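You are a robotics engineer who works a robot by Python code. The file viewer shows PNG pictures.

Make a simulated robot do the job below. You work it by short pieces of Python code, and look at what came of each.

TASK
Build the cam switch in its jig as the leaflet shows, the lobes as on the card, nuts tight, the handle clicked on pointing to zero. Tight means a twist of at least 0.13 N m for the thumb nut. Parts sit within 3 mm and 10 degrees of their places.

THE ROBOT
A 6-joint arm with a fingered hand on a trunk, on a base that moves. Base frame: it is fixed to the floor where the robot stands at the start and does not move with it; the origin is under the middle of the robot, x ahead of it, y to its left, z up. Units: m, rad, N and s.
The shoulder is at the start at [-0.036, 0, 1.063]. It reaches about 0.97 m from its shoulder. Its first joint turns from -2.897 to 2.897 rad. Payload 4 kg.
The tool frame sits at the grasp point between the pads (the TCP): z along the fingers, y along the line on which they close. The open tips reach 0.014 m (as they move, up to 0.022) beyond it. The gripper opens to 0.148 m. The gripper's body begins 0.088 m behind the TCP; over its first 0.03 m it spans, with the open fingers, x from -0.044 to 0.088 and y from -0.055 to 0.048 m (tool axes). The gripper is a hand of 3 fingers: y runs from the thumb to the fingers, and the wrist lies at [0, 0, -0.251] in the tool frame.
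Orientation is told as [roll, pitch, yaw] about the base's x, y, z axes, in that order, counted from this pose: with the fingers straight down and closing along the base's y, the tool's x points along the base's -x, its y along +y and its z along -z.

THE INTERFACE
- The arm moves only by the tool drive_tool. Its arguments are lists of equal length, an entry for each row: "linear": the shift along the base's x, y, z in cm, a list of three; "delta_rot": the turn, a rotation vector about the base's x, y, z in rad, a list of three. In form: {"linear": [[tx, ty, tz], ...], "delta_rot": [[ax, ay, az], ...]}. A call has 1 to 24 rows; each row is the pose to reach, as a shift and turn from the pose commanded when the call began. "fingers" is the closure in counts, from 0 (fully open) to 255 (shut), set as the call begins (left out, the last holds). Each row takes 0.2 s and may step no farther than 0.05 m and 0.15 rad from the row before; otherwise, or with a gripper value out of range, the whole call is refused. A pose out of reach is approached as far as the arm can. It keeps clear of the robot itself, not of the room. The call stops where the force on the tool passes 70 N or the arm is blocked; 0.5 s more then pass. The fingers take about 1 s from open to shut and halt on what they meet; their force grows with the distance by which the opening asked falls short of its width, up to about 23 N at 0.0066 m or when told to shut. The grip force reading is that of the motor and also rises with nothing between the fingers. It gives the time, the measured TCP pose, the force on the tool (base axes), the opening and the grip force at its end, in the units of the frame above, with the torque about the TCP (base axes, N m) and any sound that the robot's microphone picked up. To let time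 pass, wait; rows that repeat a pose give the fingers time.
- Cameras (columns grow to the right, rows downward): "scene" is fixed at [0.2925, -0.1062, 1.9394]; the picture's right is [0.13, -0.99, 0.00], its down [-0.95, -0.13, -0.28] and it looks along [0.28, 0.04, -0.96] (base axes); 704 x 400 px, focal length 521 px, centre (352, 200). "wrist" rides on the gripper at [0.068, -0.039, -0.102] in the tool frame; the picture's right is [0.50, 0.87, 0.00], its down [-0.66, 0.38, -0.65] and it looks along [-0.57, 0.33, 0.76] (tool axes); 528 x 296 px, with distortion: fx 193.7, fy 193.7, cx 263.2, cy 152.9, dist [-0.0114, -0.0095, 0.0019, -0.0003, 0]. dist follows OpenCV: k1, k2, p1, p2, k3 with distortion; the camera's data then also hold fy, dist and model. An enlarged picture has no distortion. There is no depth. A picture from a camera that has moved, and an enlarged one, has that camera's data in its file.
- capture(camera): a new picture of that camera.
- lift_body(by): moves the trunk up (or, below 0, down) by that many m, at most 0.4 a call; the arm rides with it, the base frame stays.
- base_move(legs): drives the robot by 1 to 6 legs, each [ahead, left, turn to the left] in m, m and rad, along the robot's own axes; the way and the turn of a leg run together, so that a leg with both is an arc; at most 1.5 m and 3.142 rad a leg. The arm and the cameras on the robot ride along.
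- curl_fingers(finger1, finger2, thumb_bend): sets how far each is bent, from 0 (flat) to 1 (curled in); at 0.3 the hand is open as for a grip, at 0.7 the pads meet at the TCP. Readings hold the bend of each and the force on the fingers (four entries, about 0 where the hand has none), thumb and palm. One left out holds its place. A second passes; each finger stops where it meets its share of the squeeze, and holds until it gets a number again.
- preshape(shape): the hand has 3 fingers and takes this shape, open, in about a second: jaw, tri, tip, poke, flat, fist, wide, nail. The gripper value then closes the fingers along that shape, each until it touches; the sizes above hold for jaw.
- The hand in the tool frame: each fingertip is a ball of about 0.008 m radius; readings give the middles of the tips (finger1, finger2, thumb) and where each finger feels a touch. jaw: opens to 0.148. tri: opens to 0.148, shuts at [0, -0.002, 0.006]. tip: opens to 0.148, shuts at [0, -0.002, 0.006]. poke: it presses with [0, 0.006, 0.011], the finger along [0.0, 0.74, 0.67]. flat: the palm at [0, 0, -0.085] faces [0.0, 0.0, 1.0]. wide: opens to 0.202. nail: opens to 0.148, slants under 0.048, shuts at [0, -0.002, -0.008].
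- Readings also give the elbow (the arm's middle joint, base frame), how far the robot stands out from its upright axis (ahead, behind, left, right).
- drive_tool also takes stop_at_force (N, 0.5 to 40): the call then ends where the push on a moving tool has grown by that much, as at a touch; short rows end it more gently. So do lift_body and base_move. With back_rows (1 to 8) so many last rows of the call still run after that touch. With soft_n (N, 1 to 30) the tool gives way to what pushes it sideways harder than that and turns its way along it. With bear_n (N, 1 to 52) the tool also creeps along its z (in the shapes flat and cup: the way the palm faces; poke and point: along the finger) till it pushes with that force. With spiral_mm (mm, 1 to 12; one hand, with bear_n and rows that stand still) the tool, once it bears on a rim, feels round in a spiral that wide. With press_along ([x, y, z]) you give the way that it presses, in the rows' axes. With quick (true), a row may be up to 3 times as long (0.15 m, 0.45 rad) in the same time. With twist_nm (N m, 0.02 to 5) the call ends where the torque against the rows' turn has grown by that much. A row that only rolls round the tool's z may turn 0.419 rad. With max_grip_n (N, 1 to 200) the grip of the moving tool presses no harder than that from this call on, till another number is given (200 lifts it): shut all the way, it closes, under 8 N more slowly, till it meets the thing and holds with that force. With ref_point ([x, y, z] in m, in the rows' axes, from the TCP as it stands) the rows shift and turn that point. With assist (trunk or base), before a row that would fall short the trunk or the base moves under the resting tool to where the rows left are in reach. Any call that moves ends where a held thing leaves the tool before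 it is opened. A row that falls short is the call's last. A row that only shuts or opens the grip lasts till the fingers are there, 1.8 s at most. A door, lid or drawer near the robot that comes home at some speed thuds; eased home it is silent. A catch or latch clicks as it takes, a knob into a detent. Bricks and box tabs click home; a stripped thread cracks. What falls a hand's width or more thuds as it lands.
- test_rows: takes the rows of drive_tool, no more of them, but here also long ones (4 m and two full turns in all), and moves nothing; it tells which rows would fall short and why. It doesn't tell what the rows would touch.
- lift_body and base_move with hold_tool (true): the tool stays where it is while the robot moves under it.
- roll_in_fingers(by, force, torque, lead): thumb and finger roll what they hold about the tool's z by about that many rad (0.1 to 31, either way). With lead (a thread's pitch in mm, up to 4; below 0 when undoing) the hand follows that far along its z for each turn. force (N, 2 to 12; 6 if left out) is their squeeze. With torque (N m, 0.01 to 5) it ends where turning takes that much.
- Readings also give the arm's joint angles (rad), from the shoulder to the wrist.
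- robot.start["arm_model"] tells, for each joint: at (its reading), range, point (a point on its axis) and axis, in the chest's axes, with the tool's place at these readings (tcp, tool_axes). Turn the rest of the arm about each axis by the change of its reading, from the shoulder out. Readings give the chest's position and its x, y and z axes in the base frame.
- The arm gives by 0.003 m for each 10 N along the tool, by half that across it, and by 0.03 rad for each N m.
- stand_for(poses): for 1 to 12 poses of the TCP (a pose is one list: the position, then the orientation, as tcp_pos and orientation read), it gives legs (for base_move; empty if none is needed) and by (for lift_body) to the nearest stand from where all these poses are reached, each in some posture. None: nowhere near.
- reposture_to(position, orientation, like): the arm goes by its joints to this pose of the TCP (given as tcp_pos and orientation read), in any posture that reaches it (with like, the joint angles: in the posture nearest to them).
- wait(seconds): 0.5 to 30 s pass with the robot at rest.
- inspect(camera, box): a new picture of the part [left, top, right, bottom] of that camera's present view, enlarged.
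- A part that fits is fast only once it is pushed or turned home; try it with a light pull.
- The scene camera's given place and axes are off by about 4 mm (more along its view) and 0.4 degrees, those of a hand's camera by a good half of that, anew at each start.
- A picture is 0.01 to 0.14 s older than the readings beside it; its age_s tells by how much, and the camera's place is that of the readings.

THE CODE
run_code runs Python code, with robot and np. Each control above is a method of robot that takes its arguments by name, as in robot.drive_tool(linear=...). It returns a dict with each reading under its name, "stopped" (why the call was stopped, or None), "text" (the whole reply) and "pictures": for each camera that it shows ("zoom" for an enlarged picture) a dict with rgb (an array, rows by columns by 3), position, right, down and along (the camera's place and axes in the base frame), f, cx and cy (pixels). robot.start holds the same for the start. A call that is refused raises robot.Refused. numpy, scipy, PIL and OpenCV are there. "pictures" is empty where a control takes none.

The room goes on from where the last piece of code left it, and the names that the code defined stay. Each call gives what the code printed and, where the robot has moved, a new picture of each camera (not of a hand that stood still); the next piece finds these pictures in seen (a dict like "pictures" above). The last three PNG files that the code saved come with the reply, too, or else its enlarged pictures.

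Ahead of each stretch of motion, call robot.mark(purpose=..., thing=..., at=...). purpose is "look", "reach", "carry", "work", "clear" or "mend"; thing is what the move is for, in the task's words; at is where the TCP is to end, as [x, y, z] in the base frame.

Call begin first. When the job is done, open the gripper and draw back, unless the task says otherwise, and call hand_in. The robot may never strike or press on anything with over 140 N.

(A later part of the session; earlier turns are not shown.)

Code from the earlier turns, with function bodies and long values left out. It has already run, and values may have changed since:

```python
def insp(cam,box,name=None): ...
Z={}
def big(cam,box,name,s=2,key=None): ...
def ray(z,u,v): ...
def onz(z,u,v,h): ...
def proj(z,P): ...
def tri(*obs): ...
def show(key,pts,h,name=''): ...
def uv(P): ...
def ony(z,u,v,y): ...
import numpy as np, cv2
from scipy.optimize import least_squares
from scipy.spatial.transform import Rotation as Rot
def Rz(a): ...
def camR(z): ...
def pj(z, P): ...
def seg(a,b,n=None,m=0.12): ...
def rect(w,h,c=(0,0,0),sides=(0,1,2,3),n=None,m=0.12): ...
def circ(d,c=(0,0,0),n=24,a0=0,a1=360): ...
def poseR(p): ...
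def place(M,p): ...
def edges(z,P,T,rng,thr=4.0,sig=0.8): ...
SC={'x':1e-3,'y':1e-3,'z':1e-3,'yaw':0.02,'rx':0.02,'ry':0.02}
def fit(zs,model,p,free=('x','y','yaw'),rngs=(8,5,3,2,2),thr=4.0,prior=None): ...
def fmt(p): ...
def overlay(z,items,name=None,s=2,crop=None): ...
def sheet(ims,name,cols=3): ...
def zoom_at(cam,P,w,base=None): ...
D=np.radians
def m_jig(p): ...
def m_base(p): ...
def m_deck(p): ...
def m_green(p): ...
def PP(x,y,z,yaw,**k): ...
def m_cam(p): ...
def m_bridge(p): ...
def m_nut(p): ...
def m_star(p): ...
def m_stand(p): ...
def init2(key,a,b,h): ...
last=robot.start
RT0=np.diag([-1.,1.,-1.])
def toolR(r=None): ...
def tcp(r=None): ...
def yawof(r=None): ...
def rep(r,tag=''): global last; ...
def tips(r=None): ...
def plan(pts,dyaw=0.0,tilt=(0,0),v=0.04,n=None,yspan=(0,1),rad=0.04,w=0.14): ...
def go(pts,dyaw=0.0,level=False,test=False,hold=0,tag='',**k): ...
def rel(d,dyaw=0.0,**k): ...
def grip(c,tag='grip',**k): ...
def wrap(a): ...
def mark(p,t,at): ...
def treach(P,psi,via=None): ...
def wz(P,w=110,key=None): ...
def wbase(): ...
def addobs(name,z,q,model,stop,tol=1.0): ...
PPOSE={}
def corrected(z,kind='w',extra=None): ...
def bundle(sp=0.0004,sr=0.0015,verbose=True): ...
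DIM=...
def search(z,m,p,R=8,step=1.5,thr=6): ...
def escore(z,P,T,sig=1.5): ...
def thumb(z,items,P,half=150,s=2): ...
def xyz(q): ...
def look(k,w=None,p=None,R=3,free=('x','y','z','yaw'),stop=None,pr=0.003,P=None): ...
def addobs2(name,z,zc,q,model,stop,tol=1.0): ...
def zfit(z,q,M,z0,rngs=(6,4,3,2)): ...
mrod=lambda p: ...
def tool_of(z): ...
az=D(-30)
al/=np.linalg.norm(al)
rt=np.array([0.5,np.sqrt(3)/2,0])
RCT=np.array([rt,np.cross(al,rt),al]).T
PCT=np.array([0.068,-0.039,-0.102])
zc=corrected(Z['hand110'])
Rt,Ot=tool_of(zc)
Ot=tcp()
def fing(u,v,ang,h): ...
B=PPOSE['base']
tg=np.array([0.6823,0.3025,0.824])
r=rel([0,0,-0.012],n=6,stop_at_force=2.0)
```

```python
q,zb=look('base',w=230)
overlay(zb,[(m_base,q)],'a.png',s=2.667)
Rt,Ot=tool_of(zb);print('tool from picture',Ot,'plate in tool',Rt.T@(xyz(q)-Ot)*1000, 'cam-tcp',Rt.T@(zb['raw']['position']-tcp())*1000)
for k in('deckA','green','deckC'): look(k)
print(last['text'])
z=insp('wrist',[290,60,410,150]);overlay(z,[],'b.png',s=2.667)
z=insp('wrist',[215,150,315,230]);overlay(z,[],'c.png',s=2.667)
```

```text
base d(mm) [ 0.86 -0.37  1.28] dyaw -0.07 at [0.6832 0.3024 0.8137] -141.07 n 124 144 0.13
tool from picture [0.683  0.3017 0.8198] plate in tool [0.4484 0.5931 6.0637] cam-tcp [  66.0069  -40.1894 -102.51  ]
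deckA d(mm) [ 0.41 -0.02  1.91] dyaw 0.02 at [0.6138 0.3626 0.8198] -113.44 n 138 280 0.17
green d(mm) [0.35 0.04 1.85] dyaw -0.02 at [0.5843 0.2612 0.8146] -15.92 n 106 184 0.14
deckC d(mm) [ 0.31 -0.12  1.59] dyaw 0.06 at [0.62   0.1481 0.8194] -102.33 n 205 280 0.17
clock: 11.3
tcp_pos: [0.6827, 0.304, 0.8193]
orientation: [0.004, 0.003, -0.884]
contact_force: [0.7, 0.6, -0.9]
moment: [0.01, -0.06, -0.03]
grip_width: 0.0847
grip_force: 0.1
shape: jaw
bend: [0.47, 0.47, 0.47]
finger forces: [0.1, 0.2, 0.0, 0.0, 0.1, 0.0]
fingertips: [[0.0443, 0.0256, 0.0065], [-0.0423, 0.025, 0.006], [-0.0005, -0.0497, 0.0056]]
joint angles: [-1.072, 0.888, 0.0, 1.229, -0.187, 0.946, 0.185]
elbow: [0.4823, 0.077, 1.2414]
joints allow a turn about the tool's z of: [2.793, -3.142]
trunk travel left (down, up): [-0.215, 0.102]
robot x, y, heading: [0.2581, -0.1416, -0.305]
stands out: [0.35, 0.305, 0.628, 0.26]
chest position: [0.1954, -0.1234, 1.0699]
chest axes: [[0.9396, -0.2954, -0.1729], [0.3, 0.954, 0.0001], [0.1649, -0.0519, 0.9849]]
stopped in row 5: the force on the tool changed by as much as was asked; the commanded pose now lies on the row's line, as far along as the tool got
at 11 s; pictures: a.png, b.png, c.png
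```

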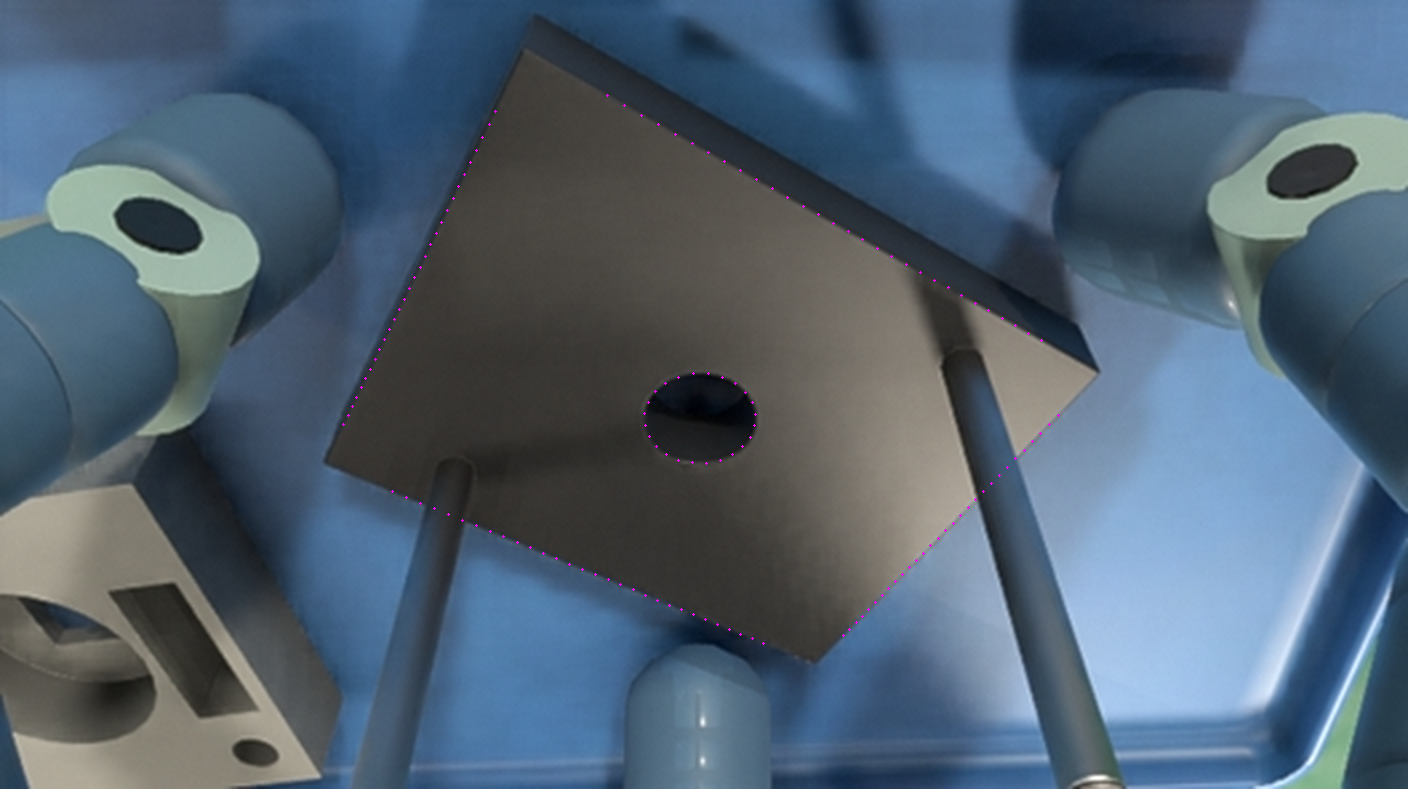

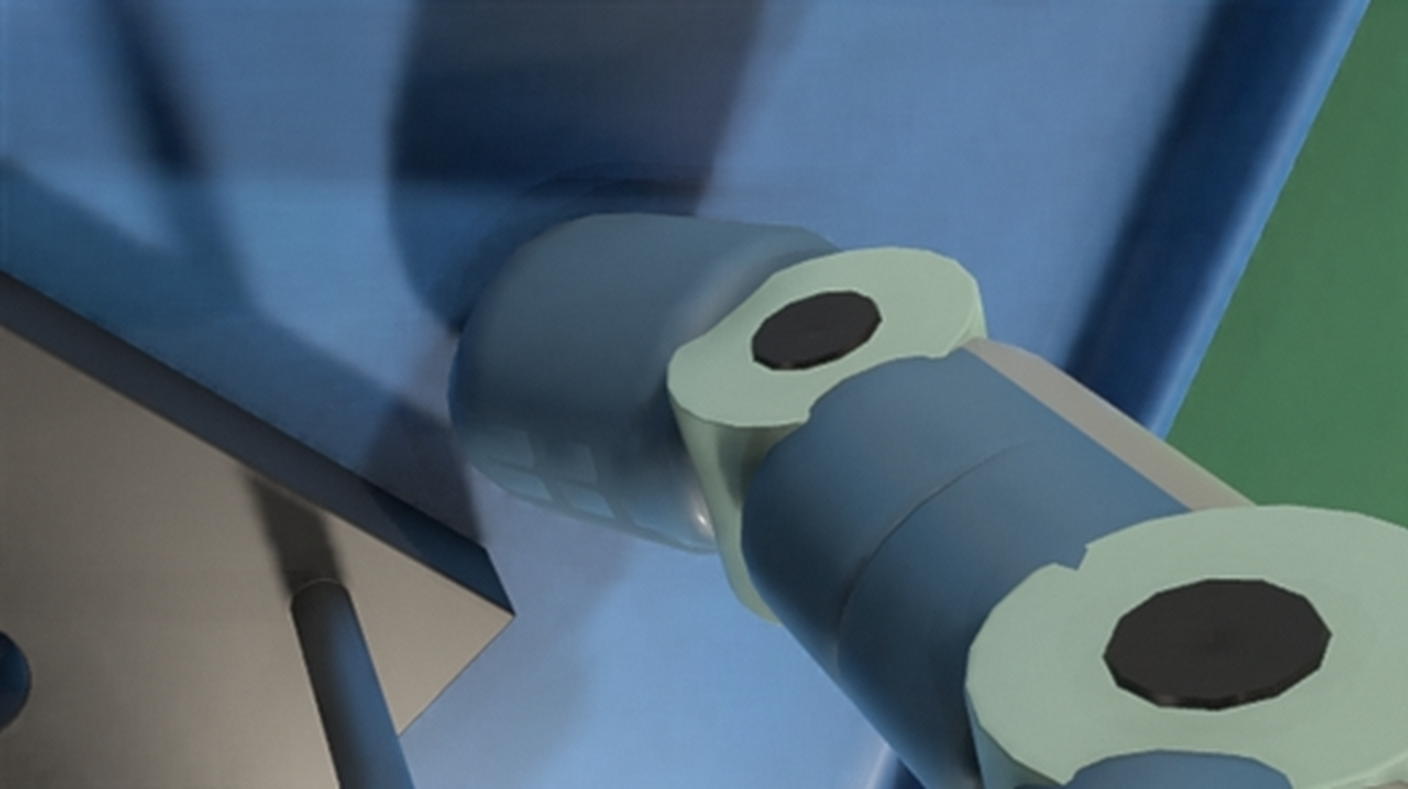

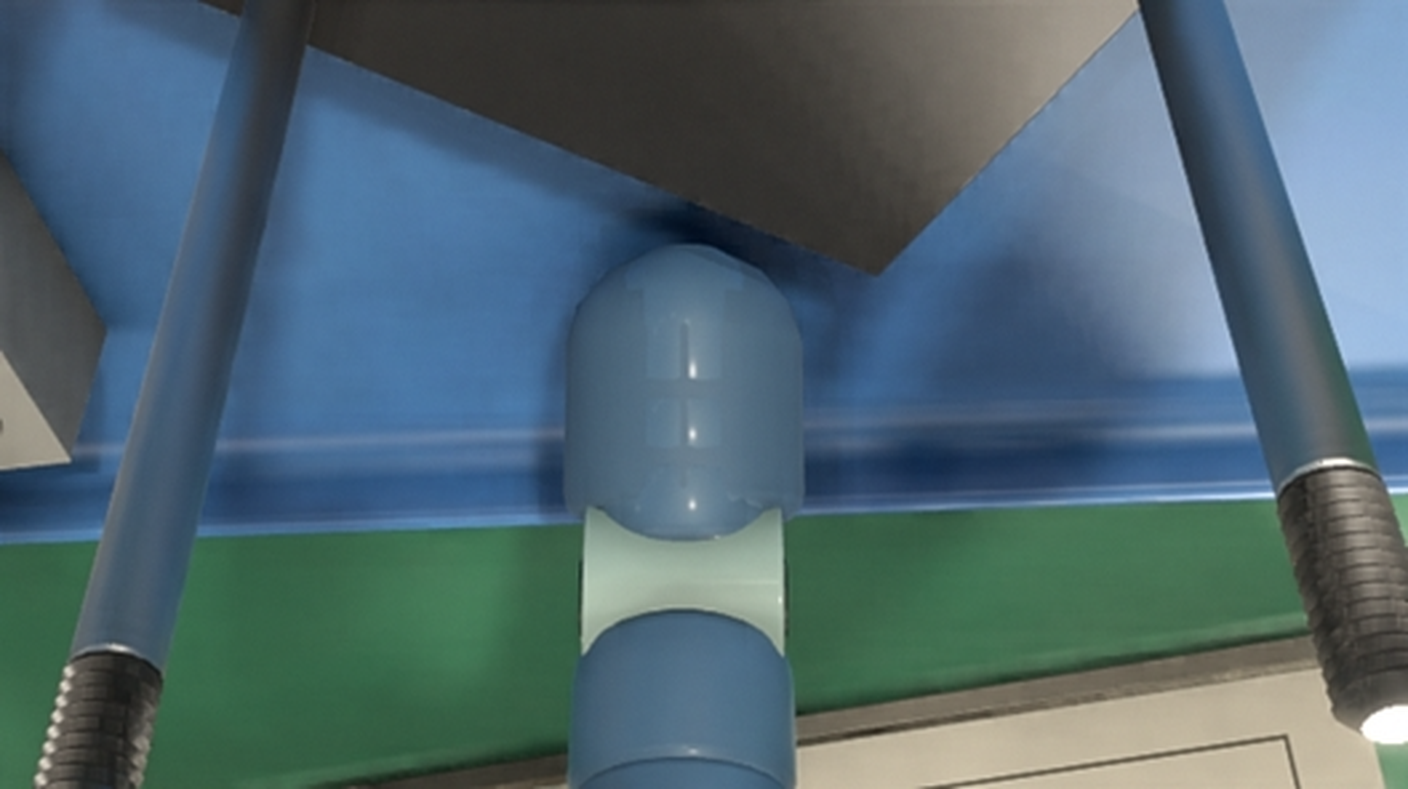

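```python
STOPS={}
def regstop(name):
    b=wbase();STOPS[name]=dict(tcp=tcp(),ori=np.array(last['orientation']),cpos=np.array(b['position']),cR=camR(b));return name
regstop('w4')
for k in('deckA','green','deckC'): look(k,stop='w4')
mark('reach','base plate',tcp())
r=grip(255,max_grip_n=12);print(r['text'])
q,zb=look('base',w=230);overlay(zb,[(m_base,q)],'a.png',s=2.667)
Rt,Ot=tool_of(zb);print('plate in tool',Rt.T@(xyz(q)-Ot)*1000, 'cam-tcp',Rt.T@(zb['raw']['position']-tcp())*1000)
```

```text
deckA d(mm) [ 0.41 -0.02  1.91] dyaw 0.02 at [0.6138 0.3626 0.8198] -113.44 n 138 280 0.17
green d(mm) [0.34 0.04 1.84] dyaw -0.03 at [0.5843 0.2612 0.8146] -15.93 n 106 184 0.14
deckC d(mm) [ 0.31 -0.13  1.59] dyaw 0.06 at [0.62   0.1481 0.8194] -102.33 n 205 280 0.17
grip t=13.0 stop: None | tcp [0.6819, 0.3022, 0.8184] ori(deg) [  0.17   0.06 -50.65] F [-0.6, 0.1, 0.2] M [-0.01, 0.02, 0.02] | w 0.0586 gf 11.9 ff [8.9, 9.0, 0.0, 0.1, 8.6, 0.0] J7 0.187
   > mean force: [0.18, -0.17, 0.4]
   > touch: [[0.028, 0.0186, 0.0067], [-0.0291, 0.0188, 0.0059], [-0.0003, -0.0298, 0.0055]]
   > joints allow a turn about the tool's z of: [2.793, -3.142]
clock: 13.0
tcp_pos: [0.6819, 0.3022, 0.8184]
orientation: [0.003, 0.001, -0.884]
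contact_force: [-0.6, 0.1, 0.2]
mean force: [0.18, -0.17, 0.4]
moment: [-0.01, 0.02, 0.02]
grip_width: 0.0586
grip_force: 11.9
shape: jaw
bend: [0.54, 0.54, 0.55]
finger forces: [8.9, 9.0, 0.0, 0.1, 8.6, 0.0]
fingertips: [[0.0345, 0.0181, 0.0058], [-0.0326, 0.0187, 0.0062], [0.0002, -0.0344, 0.0063]]
touch: [[0.028, 0.0186, 0.0067], [-0.0291, 0.0188, 0.0059], [-0.0003, -0.0298, 0.0055]]
joint angles: [-1.073, 0.887, 0.0, 1.232, -0.188, 0.946, 0.187]
elbow: [0.4804, 0.0749, 1.2414]
joints allow a turn about the tool's z of: [2.793, -3.142]
trunk travel left (down, up): [-0.215, 0.102]
robot x, y, heading: [0.2581, -0.1416, -0.305]
stands out: [0.344, 0.305, 0.623, 0.26]
chest position: [0.1955, -0.1233, 1.0699]
chest axes: [[0.9396, -0.2955, -0.1729], [0.3, 0.954, 0.0], [0.165, -0.0518, 0.9849]]
base d(mm) [ 4.19  2.38 -0.16] dyaw 0.75 at [0.6865 0.3052 0.8123] -140.26 n 104 144 0.13
plate in tool [0.4826 5.3273 5.7526] cam-tcp [  66.8772  -38.8448 -101.6473]
at 13 s; pictures: scene, wrist, a.png
```

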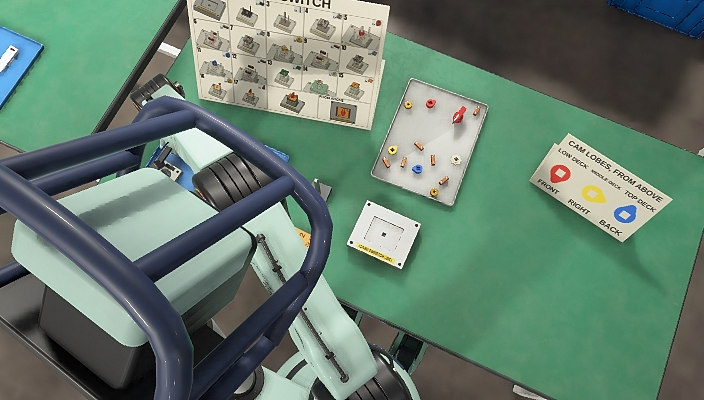

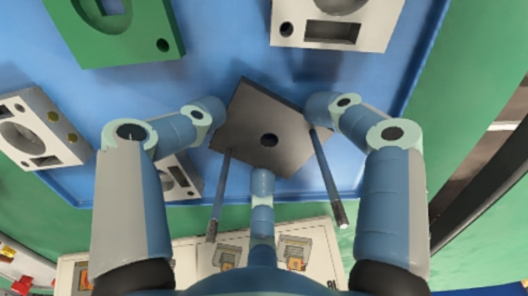

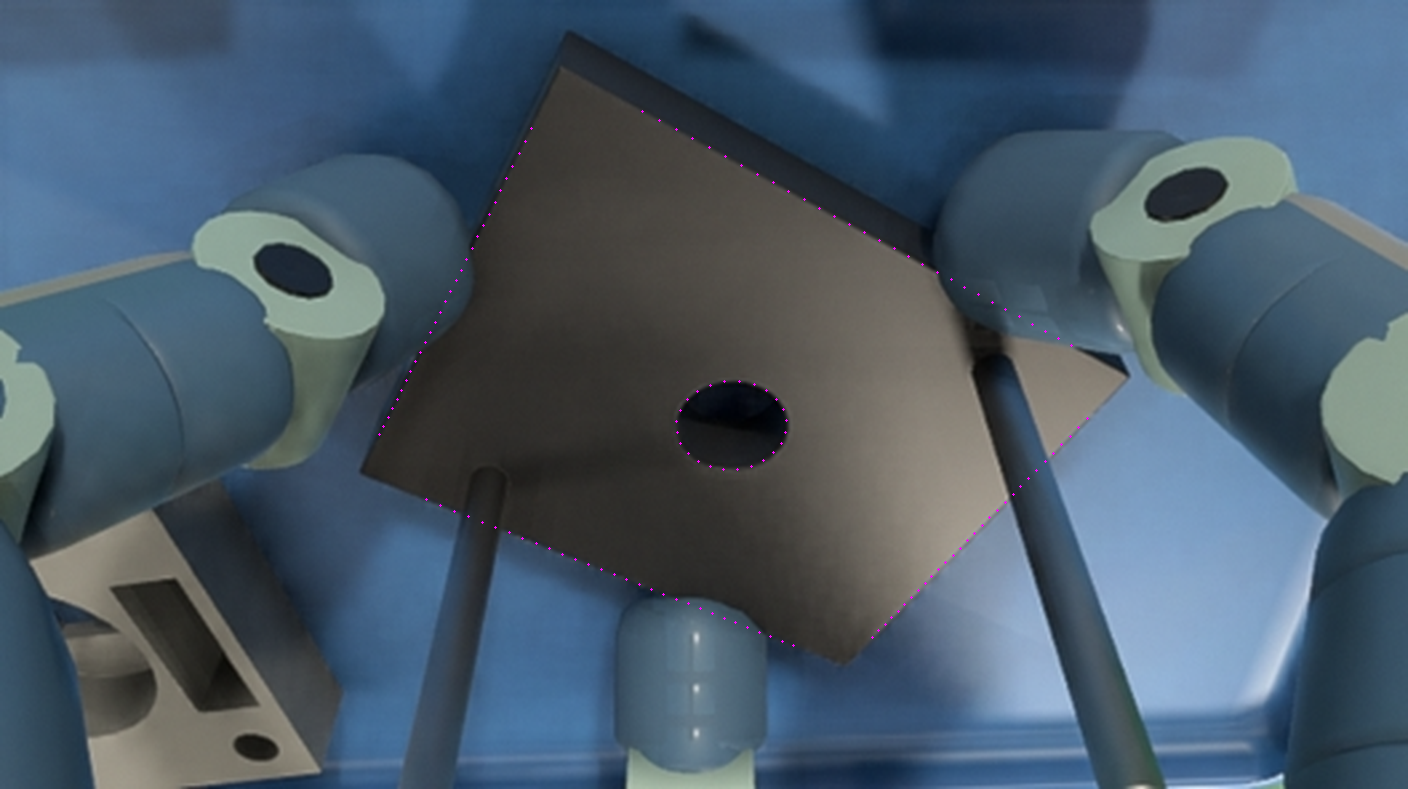

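```python
def intool(q,zc):
    Rt,Ot=tool_of(zc);return Rt.T@(xyz(q)-Ot),Rt.T@poseR(q)
def fromtool(H,zc,dims):
    Rt,Ot=tool_of(zc);P=Ot+Rt@H[0];R=Rt@H[1]
    yaw=np.arctan2(R[1,0],R[0,0]);rv=Rot.from_matrix(R@Rz(yaw).T).as_rotvec()
    return dict(dims,x=P[0],y=P[1],z=P[2],yaw=yaw,rx=rv[0],ry=rv[1])
def tool_for(H,P,yaw):
    """TCP and tool yaw that put the held part's top centre at P with that yaw (tool upright)"""
    R=RT0@H[1];y0=np.arctan2(R[1,0],R[0,0]);psi=yaw-y0
    return np.array(P)-Rz(psi)@RT0@H[0],psi
DIM['base'].update(W=69.8,H=55.6,d=12.6);PPOSE['base'].update(DIM['base'])
q,zb=look('base',w=230,p=dict(q,**DIM['base']));HB=intool(q,zb);print(HB)
Jg=PPOSE['jig'];T,psi=tool_for(HB,[Jg['x'],Jg['y'],Jg['z']+0.022],Jg['yaw']);print(T,np.degrees(psi))
mark('carry','base plate',[T[0],T[1],T[2]-0.013])
p0=tcp()
go([[p0[0],p0[1],0.95],[T[0],T[1],0.95],T],dyaw=wrap(psi-yawof()),level=True,yspan=(0.15,0.85),rad=0.06,v=0.04)
print(T-tcp(),tips())
z=wz(tcp()-[0,0,0.02],330);zc=corrected(z);qb=fromtool(HB,zc,DIM['base'])
overlay(zc,[(m_base,qb),(m_jig,Jg)],'a.png',s=2.667)
```

```text
base d(mm) [-0.45  0.12  0.61] dyaw -0.25 at [0.6861 0.3053 0.8129] -140.50 n 108 144 0.24
(array([0.0009, 0.0051, 0.0051]), array([[-0.0046, -1.    ,  0.0017],
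       [-1.    ,  0.0046,  0.0015],
       [-0.0015, -0.0017, -1.    ]]))
[ 0.5427 -0.1522  0.8515] -17.097504649841756
 t=17.5 stop: None | tcp [0.542, -0.1507, 0.8514] ori(deg) [ -0.06   0.4  -17.36] F [-1.3, -0.2, -1.2] M [0.02, -0.03, 0.01] | w 0.0586 gf 11.8 ff [11.2, 11.5, 0.0, 0.1, 7.0, 0.0] J7 -1.215
   > touch: [[0.0278, 0.0207, 0.0065], [-0.0282, 0.02, 0.0067], [-0.0006, -0.0284, 0.0046]]
   > joints allow a turn about the tool's z of: [4.189, -1.745]
[ 0.0007 -0.0015  0.0001] [[ 33.   19.7   6.6]
 [-33.3  20.1   5.3]
 [  0.4 -33.7   5.3]]
at 17 s; pictures: scene, wrist, a.png
```

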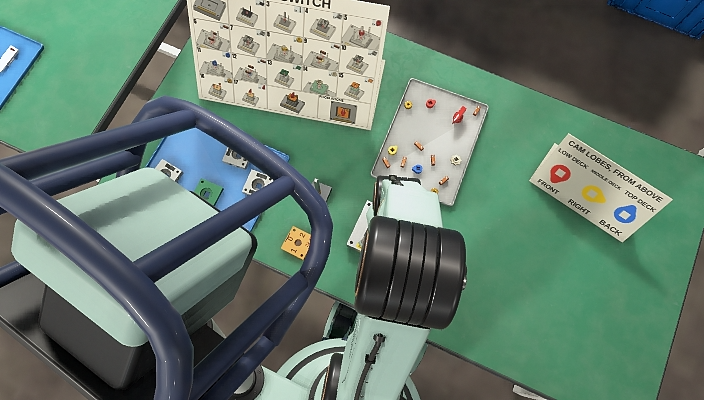

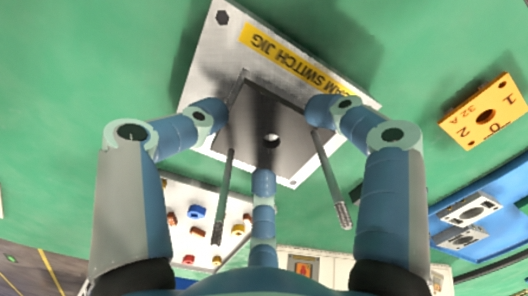

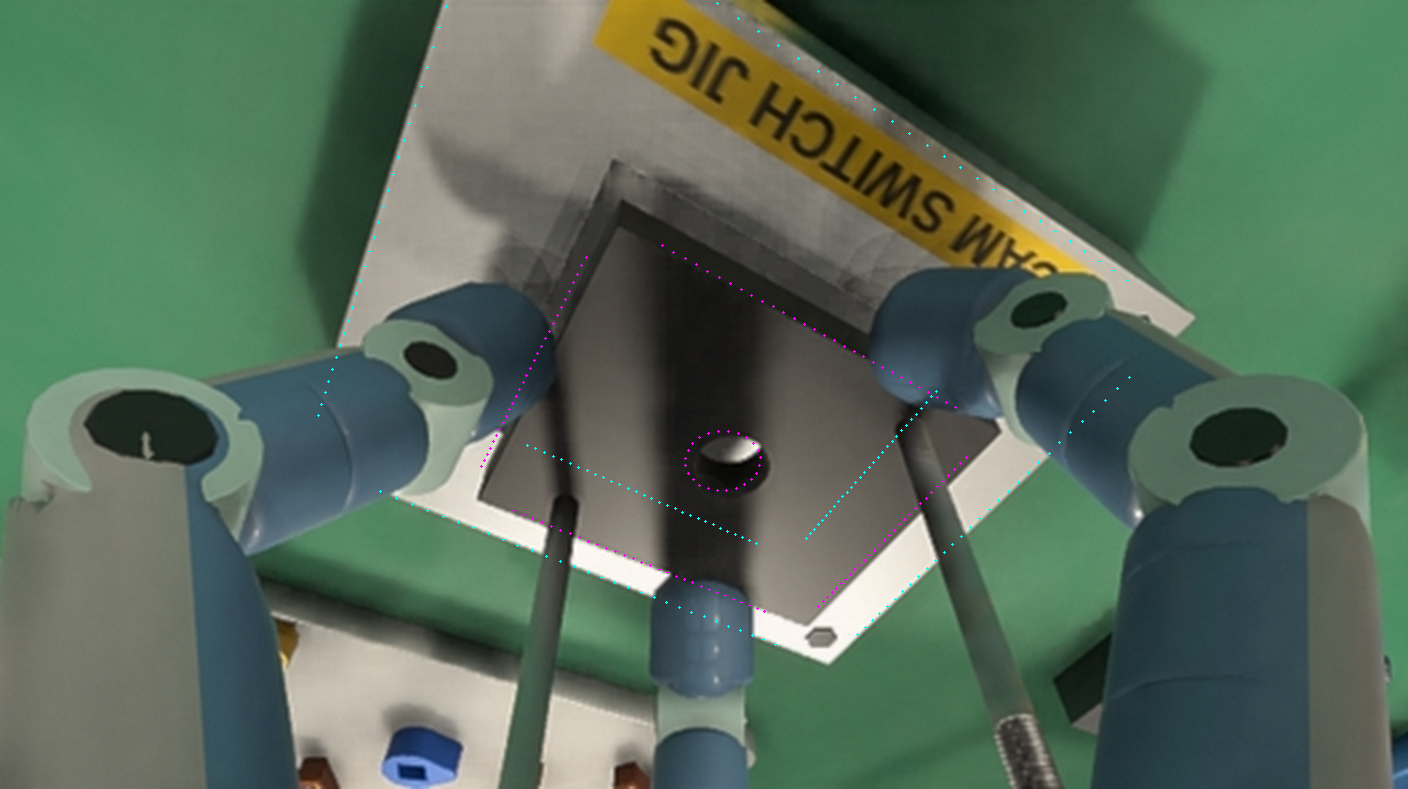

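```python
src4=r'''
def finger_caps(z):
    raw=z.get('raw',z);Rt,Ot=tool_of(z);caps=[]
    for t,a in zip(raw['tips'],(30,150,270)):
        e=np.array([np.cos(np.radians(a)),np.sin(np.radians(a)),0]);r=t@e;ez=np.array([0,0,1.])
        pts=FINGER(r,t[2]);pts=[Ot+Rt@(e*u+ez*w)/1000 for u,w in pts]
        for i,rad in enumerate((0.0095,0.0105,0.012)): caps.append((pts[i],pts[i+1],rad))
    return caps
def FINGER(r,zt): return [(r+1,zt-1),(r+11,zt-18),(min(66,r+21),-43),(45,-90)]
def occluded(z,P,boxes=(),caps=None):
    o=np.array(z['position']);d=P-o;L=np.linalg.norm(d,axis=1);u=d/L[:,None];hid=np.zeros(len(P),bool)
    for a,b,r in (finger_caps(z) if caps is None else caps):
        for t in np.linspace(0,1,max(2,int(np.linalg.norm(b-a)/(r*0.6))+1)):
            c=a+(b-a)*t;s=np.clip(u@(c-o),0,L);hid|=np.linalg.norm(o+u*s[:,None]-c,axis=1)<r
    for p,(w,h,t) in boxes:
        R=poseR(p);oo=R.T@(o-xyz(p))*1000;dd=(u@R);lo=np.array([-w/2,-h/2,-t]);hi=np.array([w/2,h/2,0])
        t1=(lo-oo)/dd;t2=(hi-oo)/dd;tn=np.minimum(t1,t2).max(1);tf=np.maximum(t1,t2).min(1)
        hid|=(tn<tf)&(tn<L*1000-0.8)&(tf>0)
    return hid
def camin(z,p): return poseR(p).T@(np.array(z['position'])-xyz(p))*1000
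def sil(c,d,z0,z1,cam,n=14):
    v=np.array(c[:2])-cam[:2];D0=np.linalg.norm(v);v/=D0;w=np.array([-v[1],v[0]]);s=d/2/D0
    out=[]
    for sg in(1,-1):
        q=np.array(c[:2])+d/2*(sg*w*np.sqrt(1-s*s)-v*s);out.append(seg((q[0],q[1],z0),(q[0],q[1],z1),n,0.0))
    return np.vstack(out)
def fitv(zs,model,p,free,rngs=(4,3,2,2),boxes=(),caps=None,thr=4.0,prior=None,xcaps=()):
    """model(p,z) -> outline for that picture; hidden points are left out"""
    if isinstance(zs,dict): zs=[zs]
    p=dict(p);sc=np.array([SC.get(k,1.0) for k in free])
    for k in free: p.setdefault(k,0.0)
    p00=dict(p)
    for rng in rngs:
        E=[]
        for z in zs:
            P,T=place(model(p,z),p);e,n,ok=edges(z,P,T,rng,thr)
            ok&=~occluded(z,P,boxes,(finger_caps(z) if caps is None else list(caps))+list(xcaps));E.append((e,n,ok))
        x0=np.array([p[k] for k in free])
        def res(x):
            q=dict(p);q.update(zip(free,x0+x*sc))
            r=[((pj(z,place(model(q,z),q)[0])-e)*n).sum(1)[ok] for z,(e,n,ok) in zip(zs,E)]
            if prior: r.append(np.array([(q[k]-p00[k])/s*0.5 for k,s in prior.items()]))
            return np.concatenate(r)
        r=least_squares(res,np.zeros(len(free)),loss='cauchy',f_scale=max(0.4,rng/6))
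        p.update(zip(free,x0+r.x*sc))
    p['_n']=int((abs(r.fun)<0.8).sum());p['_N']=len(r.fun);p['_med']=float(np.median(abs(r.fun)));p['_E']=E
    try: p['_sd']=np.sqrt(np.diag(np.linalg.inv(r.jac.T@r.jac)))*0.5*np.array([{'yaw':1.146,'rx':1.146,'ry':1.146}.get(k,1) for k in free])
    except Exception: p['_sd']=None
    return p
def fmt(p,keys=('x','y','z','yaw','rx','ry')):
    return ' '.join((f"{k}={np.degrees(p[k]):.2f}d" if k in('yaw','rx','ry') else f"{k}={p[k]:.5f}" if k in 'xyz' else f"{k}={p[k]:.2f}") for k in keys if k in p)+(f" n={p['_n']}/{p['_N']} med={p['_med']:.2f} sd={np.round(p['_sd'],2) if p.get('_sd') is not None else ''}" if '_n' in p else '')
def ov(z,items,name=None,s=2.667,i=0,crop=None):
    pts=[]
    for it in items:
        if isinstance(it,tuple):
            m,p=it[:2];P=place(m(p,z),p)[0]
            j=it[2] if len(it)>2 else i
            if j is not None and '_E' in p and len(p['_E'][j][2])==len(P): P=P[p['_E'][j][2]]
            pts.append(P)
        else: pts.append(it)
    return overlay(z,[q for q in pts],name,s,crop)
def facing(w,h,c,cam):
    """sides of a w x h rectangle about c whose outer wall faces the camera"""
    return [i for i,(nx,ny,d) in enumerate([(0,-1,h/2),(1,0,w/2),(0,1,h/2),(-1,0,w/2)]) if nx*(cam[0]-c[0])+ny*(cam[1]-c[1])>d]
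def V_jig(p,z): return np.vstack([rect(130,110,n=40,m=0.03),rect(p.get('lw',100),p.get('lh',13),(0,p.get('ly',-46),0.05),n=20)[:0]])
def V_base(p,z):
    cam=camin(z,p);o=[rect(69.8,55.6,m=0.04),circ(12.6)]
    for sg in(1,-1): o+=[sil((sg*21,sg*21),p.get('rd',5.0),8,54,cam),circ(3.0,(sg*21,sg*21,p.get('rh',67.4)),12)]
    return np.vstack(o)
'''
open('vis2.py','w').write(src4);exec(src4)
zA=corrected(wz(xyz(qb),200));zB=corrected(wz(xyz(qb)+[0,0,0.04],200));zJ=corrected(wz(xyz(Jg),280))
p=search(zA,m_base,qb,R=3,step=0.5)
p=fitv([zA,zB],V_base,dict(p,rd=5),('x','y','z','yaw','rx','ry'),rngs=(8,6,4,3,2,2));print(fmt(p))
p=fitv([zA,zB],V_base,p,('x','y','z','yaw','rx','ry','rd'),rngs=(2,2));print(fmt(p),p['rd']);qb2=p
j=search(zJ,lambda p:rect(130,110),Jg,R=3,step=0.5)
j=fitv(zJ,V_jig,j,('x','y','z','yaw'),rngs=(5,3,2,2),boxes=[(qb2,(70,56,10))]);print(fmt(j))
j6=fitv(zJ,V_jig,j,('x','y','z','yaw','rx','ry'),rngs=(2,2),boxes=[(qb2,(70,56,10))]);print(fmt(j6))
ov(zA,[(V_base,qb2)],'a.png');ov(zB,[(V_base,qb2)],'b.png',i=1);ov(zJ,[(V_jig,j)],'c.png')
```

```text
x=0.54262 y=-0.14532 z=0.84722 yaw=-107.10d rx=-0.98d ry=1.05d n=201/283 med=0.46 sd=[0.05 0.03 0.04 0.07 0.04 0.04]
x=0.54239 y=-0.14546 z=0.84741 yaw=-106.93d rx=-0.93d ry=1.01d n=246/284 med=0.17 sd=[0.04 0.03 0.04 0.08 0.03 0.04 0.03] 4.68058874426537
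x=0.54207 y=-0.14728 z=0.82546 yaw=-106.82d n=89/90 med=0.09 sd=[0.05 0.04 0.07 0.06]
x=0.54207 y=-0.14729 z=0.82541 yaw=-106.81d rx=0.00d ry=-0.08d n=89/90 med=0.08 sd=[0.05 0.07 0.17 0.08 0.12 0.17]
at 17 s; pictures: a.png, b.png, c.png
```

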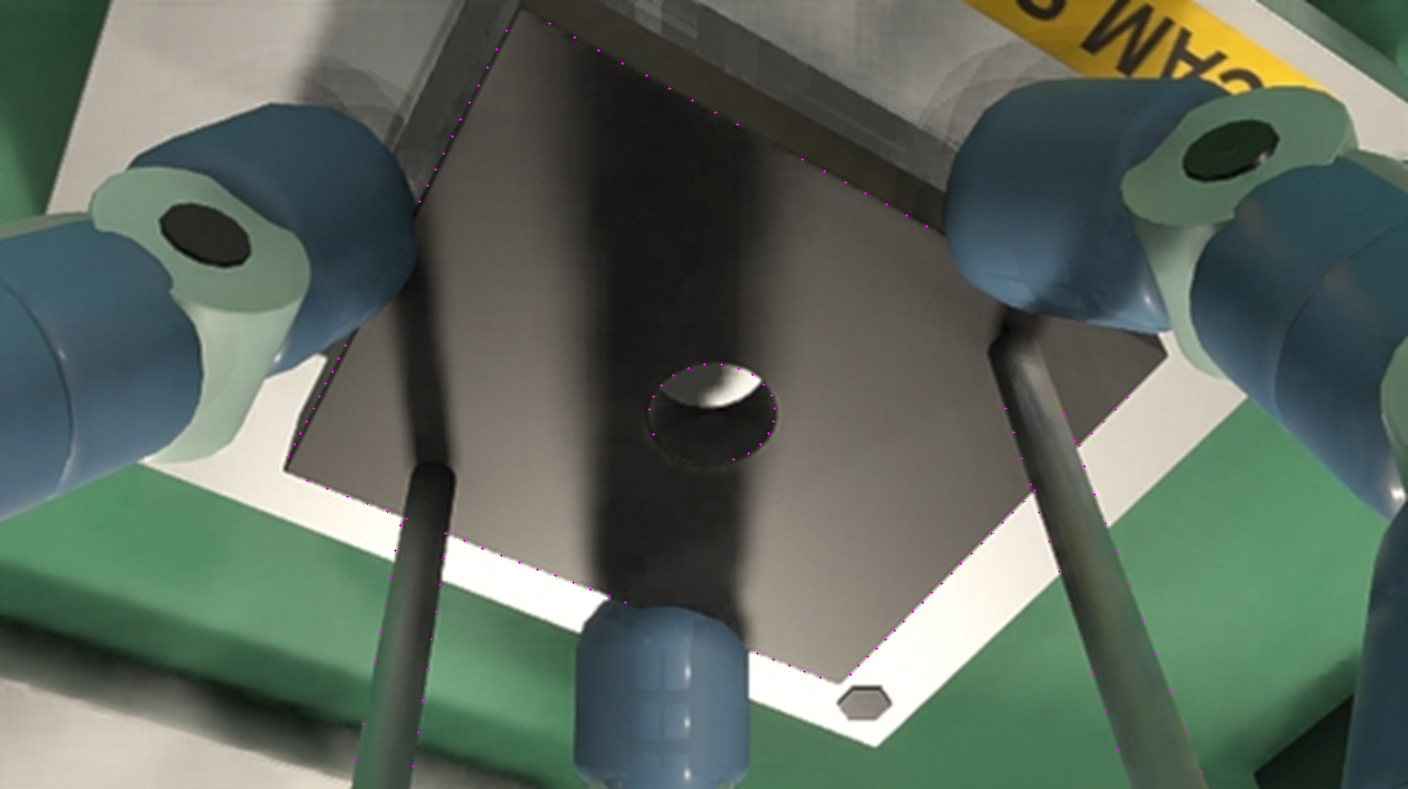

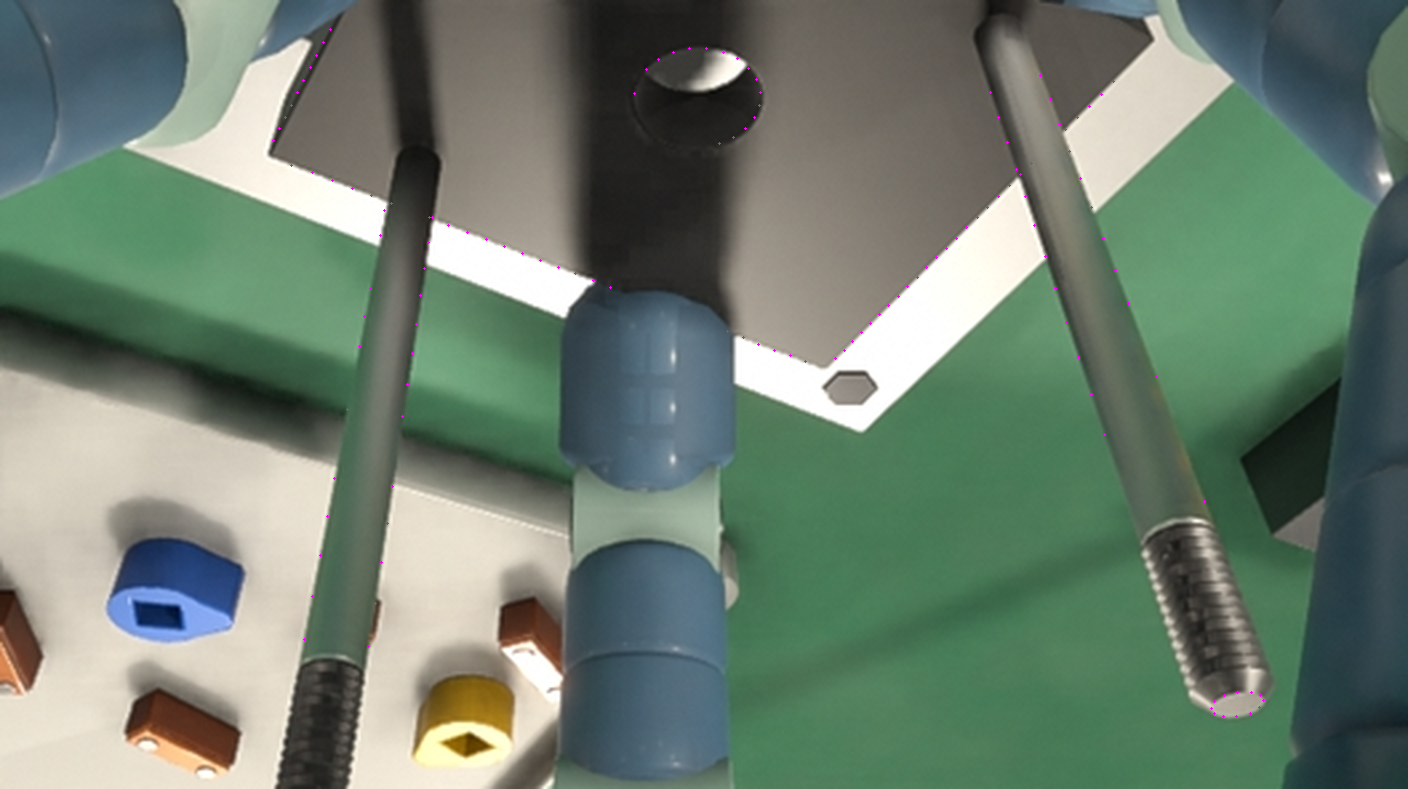

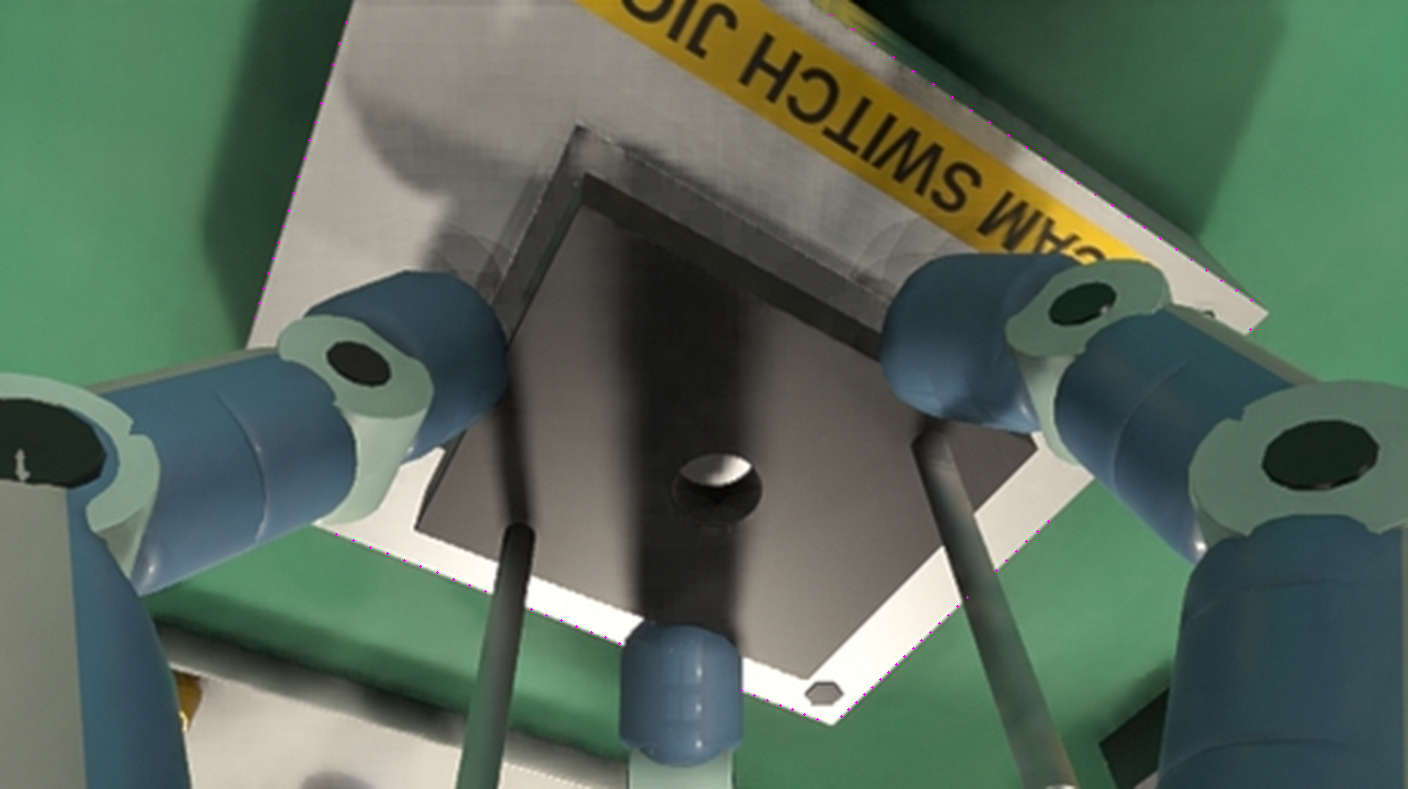

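```python
def nudge(d,rv=(0,0,0),ref=None,n=None,hold=0,tag='',front=1.0,**k):
    """shift d (m) and turn rv about the point ref (from the TCP); sideways part and turn are done in the first share 'front'"""
    d=np.array(d,float);rv=np.array(rv,float)
    if ref is not None: d=d+np.array(ref)-Rot.from_rotvec(rv).apply(ref)
    n=n or int(max(2,np.ceil(np.linalg.norm(d)/0.008),np.ceil(np.linalg.norm(rv)/0.1)))
    lin=[];rot=[]
    for i in range(1,n+1):
        t=i/n;s=min(1,t/front)
        lin.append([float(d[0]*s*100),float(d[1]*s*100),float(d[2]*t*100)]);rot.append([float(a) for a in rv*s])
    lin+=[lin[-1]]*hold;rot+=[rot[-1]]*hold
    print('nudge mm',np.round(d*1000,2),'deg',np.round(np.degrees(rv),2))
    return rep(robot.drive_tool(linear=lin,delta_rot=rot,**k),tag)
def pt(q,v): return xyz(q)+poseR(q)@np.array(v,float)/1000
def align(q,zc,tgt,yaw,depth,dz,tilt=1.0,**k):
    """bring the held part's point 'depth' mm under its top centre over tgt"""
    b=pt(q,(0,0,-depth));Ot=tool_of(zc)[1]
    return nudge([tgt[0]-b[0],tgt[1]-b[1],dz],[-q.get('rx',0)*tilt,-q.get('ry',0)*tilt,wrap(yaw-q['yaw'])],ref=b-Ot,**k)
HB=intool(qb2,zA);print(HB[0])
gap=qb2['z']-0.010-j['z'];print(gap)
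mark('carry','base plate',tcp()+[0,-0.0017,-gap-0.002])
align(qb2,zA,xyz(j),j['yaw'],10,-(gap-0.0025),n=3,front=0.67)
def see_base(H):
    z0=corrected(wz(tcp(),200));qb=fromtool(H,z0,DIM['base']);qb['rd']=4.7
    zB=corrected(wz(xyz(qb)+[0,0,0.04],200));zJ=corrected(wz(xyz(Jg),280))
    p=fitv([z0,zB],V_base,qb,('x','y','z','yaw','rx','ry'),rngs=(6,4,3,2,2));print('base',fmt(p))
    j=search(zJ,lambda p:rect(130,110),Jg,R=3,step=0.5)
    j=fitv(zJ,V_jig,j,('x','y','z','yaw'),rngs=(6,4,3,2,2),boxes=[(p,(70,56,10))]);print('jig',fmt(j))
    print('bottom - jig',(pt(p,(0,0,-10))-xyz(j))*1000,'in tool',intool(p,z0)[0]*1000)
    ov(z0,[(V_base,p)],'a.png');return p,j,z0
qb2,j,zA=see_base(HB)
```

```text
[0.0009 0.0066 0.0046]
0.011951649273977627
nudge mm [-0.38 -1.89 -9.57] deg [ 0.93 -1.01  0.11]
 t=18.3 stop: None | tcp [0.5434, -0.1524, 0.8421] ori(deg) [  1.2   -0.46 -17.25] F [0.3, -0.5, -0.5] M [-0.03, -0.01, -0.01] | w 0.059 gf 11.6 ff [11.6, 11.7, 0.1, 0.0, 6.3, 0.0] J7 -1.279
   > touch: [[0.0276, 0.0203, 0.0061], [-0.0283, 0.0198, 0.0064], [-0.0002, -0.0281, 0.0061]]
   > joints allow a turn about the tool's z of: [4.189, -1.745]
base x=0.54467 y=-0.14567 z=0.83817 yaw=-106.87d rx=0.12d ry=-0.17d n=241/275 med=0.18 sd=[0.04 0.03 0.04 0.08 0.03 0.04]
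jig x=0.54389 y=-0.14572 z=0.82614 yaw=-106.83d n=91/91 med=0.07 sd=[0.05 0.03 0.06 0.07]
bottom - jig [0.8118 0.0687 2.0389] in tool [0.9128 6.4548 4.5975]
at 18 s; pictures: scene, wrist, a.png
```

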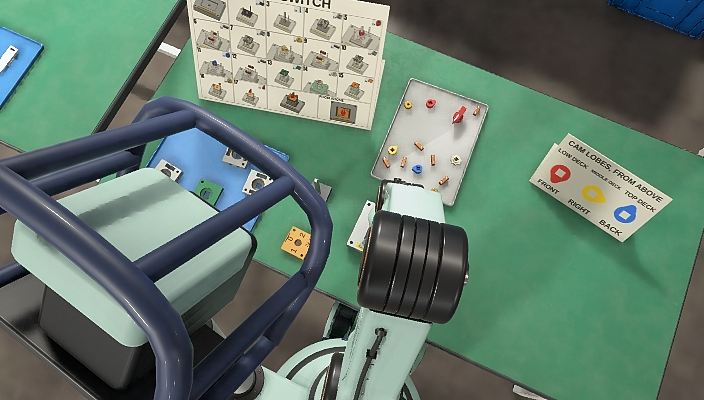

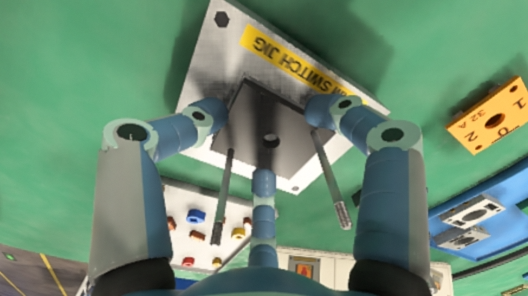

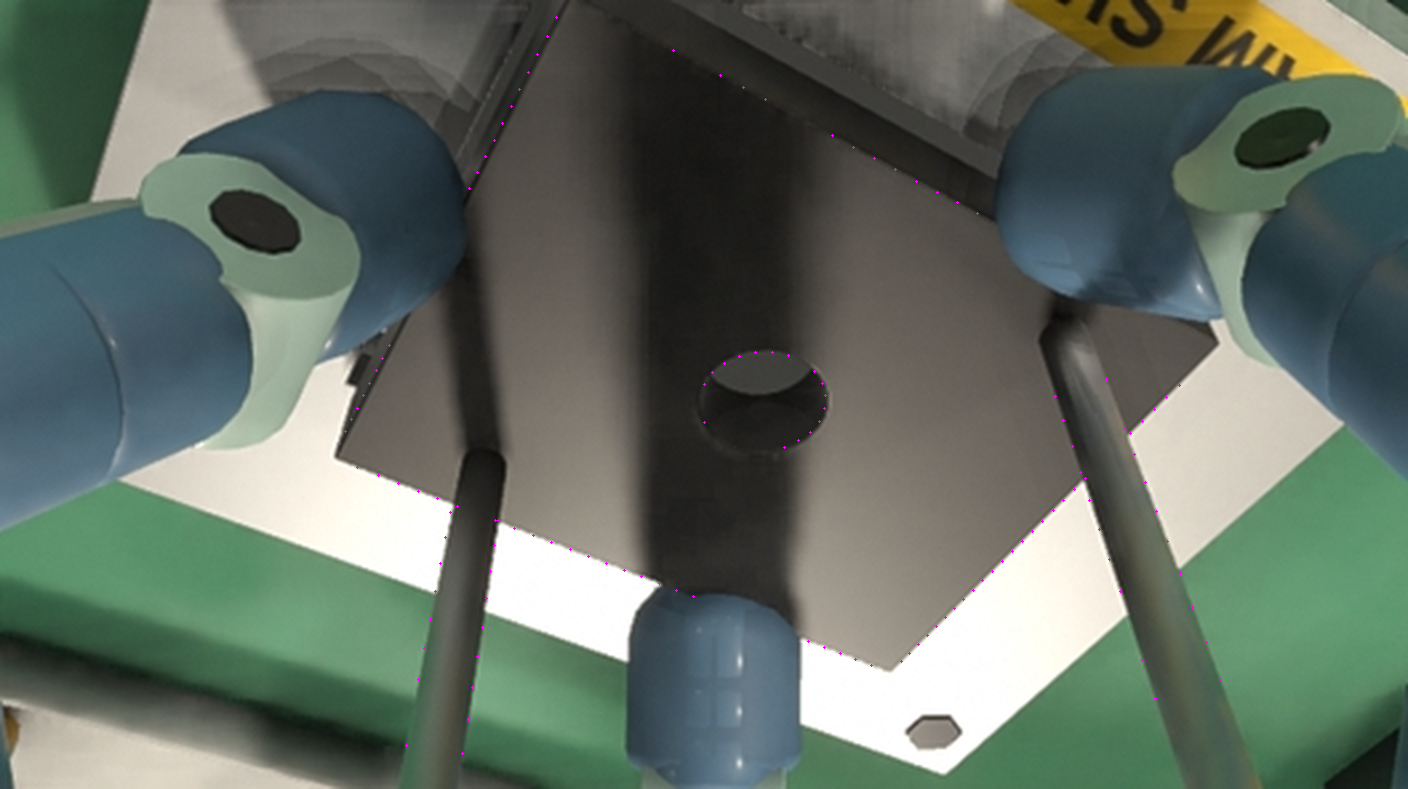

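```python
HB=intool(qb2,zA)
align(qb2,zA,xyz(j),j['yaw'],10,-0.006,tilt=0,n=6,front=0.17,stop_at_force=3.0)
qb2,j,zA=see_base(HB)
```

```text
nudge mm [-0.81 -0.07 -6.  ] deg [-0.    0.    0.03]
 t=19.7 stop: stopped in row 4: the force on the tool changed by as much as was asked; the commanded pose now lies on the row's line, as far along as the tool got | tcp [0.5411, -0.1534, 0.8417] ori(deg) [  1.2   -0.4  -17.25] F [0.1, -0.1, 0.2] M [0.0, 0.02, 0.01] | w 0.0591 gf 12.3 ff [12.1, 11.9, 0.0, 0.0, 6.6, 0.1] J7 -1.281
   > touch: [[0.0281, 0.0199, 0.0059], [-0.0283, 0.0196, 0.0068], [0.0004, -0.0287, 0.0062]]
   > joints allow a turn about the tool's z of: [4.189, -1.745]
   > stopped in row 4: the force on the tool changed by as much as was asked; the commanded pose now lies on the row's line, as far along as the tool got
base x=0.54208 y=-0.14737 z=0.83602 yaw=-107.01d rx=0.17d ry=0.07d n=248/280 med=0.17 sd=[0.04 0.03 0.04 0.08 0.03 0.04]
jig x=0.54237 y=-0.14689 z=0.82539 yaw=-106.85d n=89/90 med=0.12 sd=[0.05 0.04 0.07 0.07]
bottom - jig [-0.3066 -0.4515  0.63  ] in tool [0.9325 6.618  4.4742]
at 20 s; pictures: scene, wrist, a.png
```

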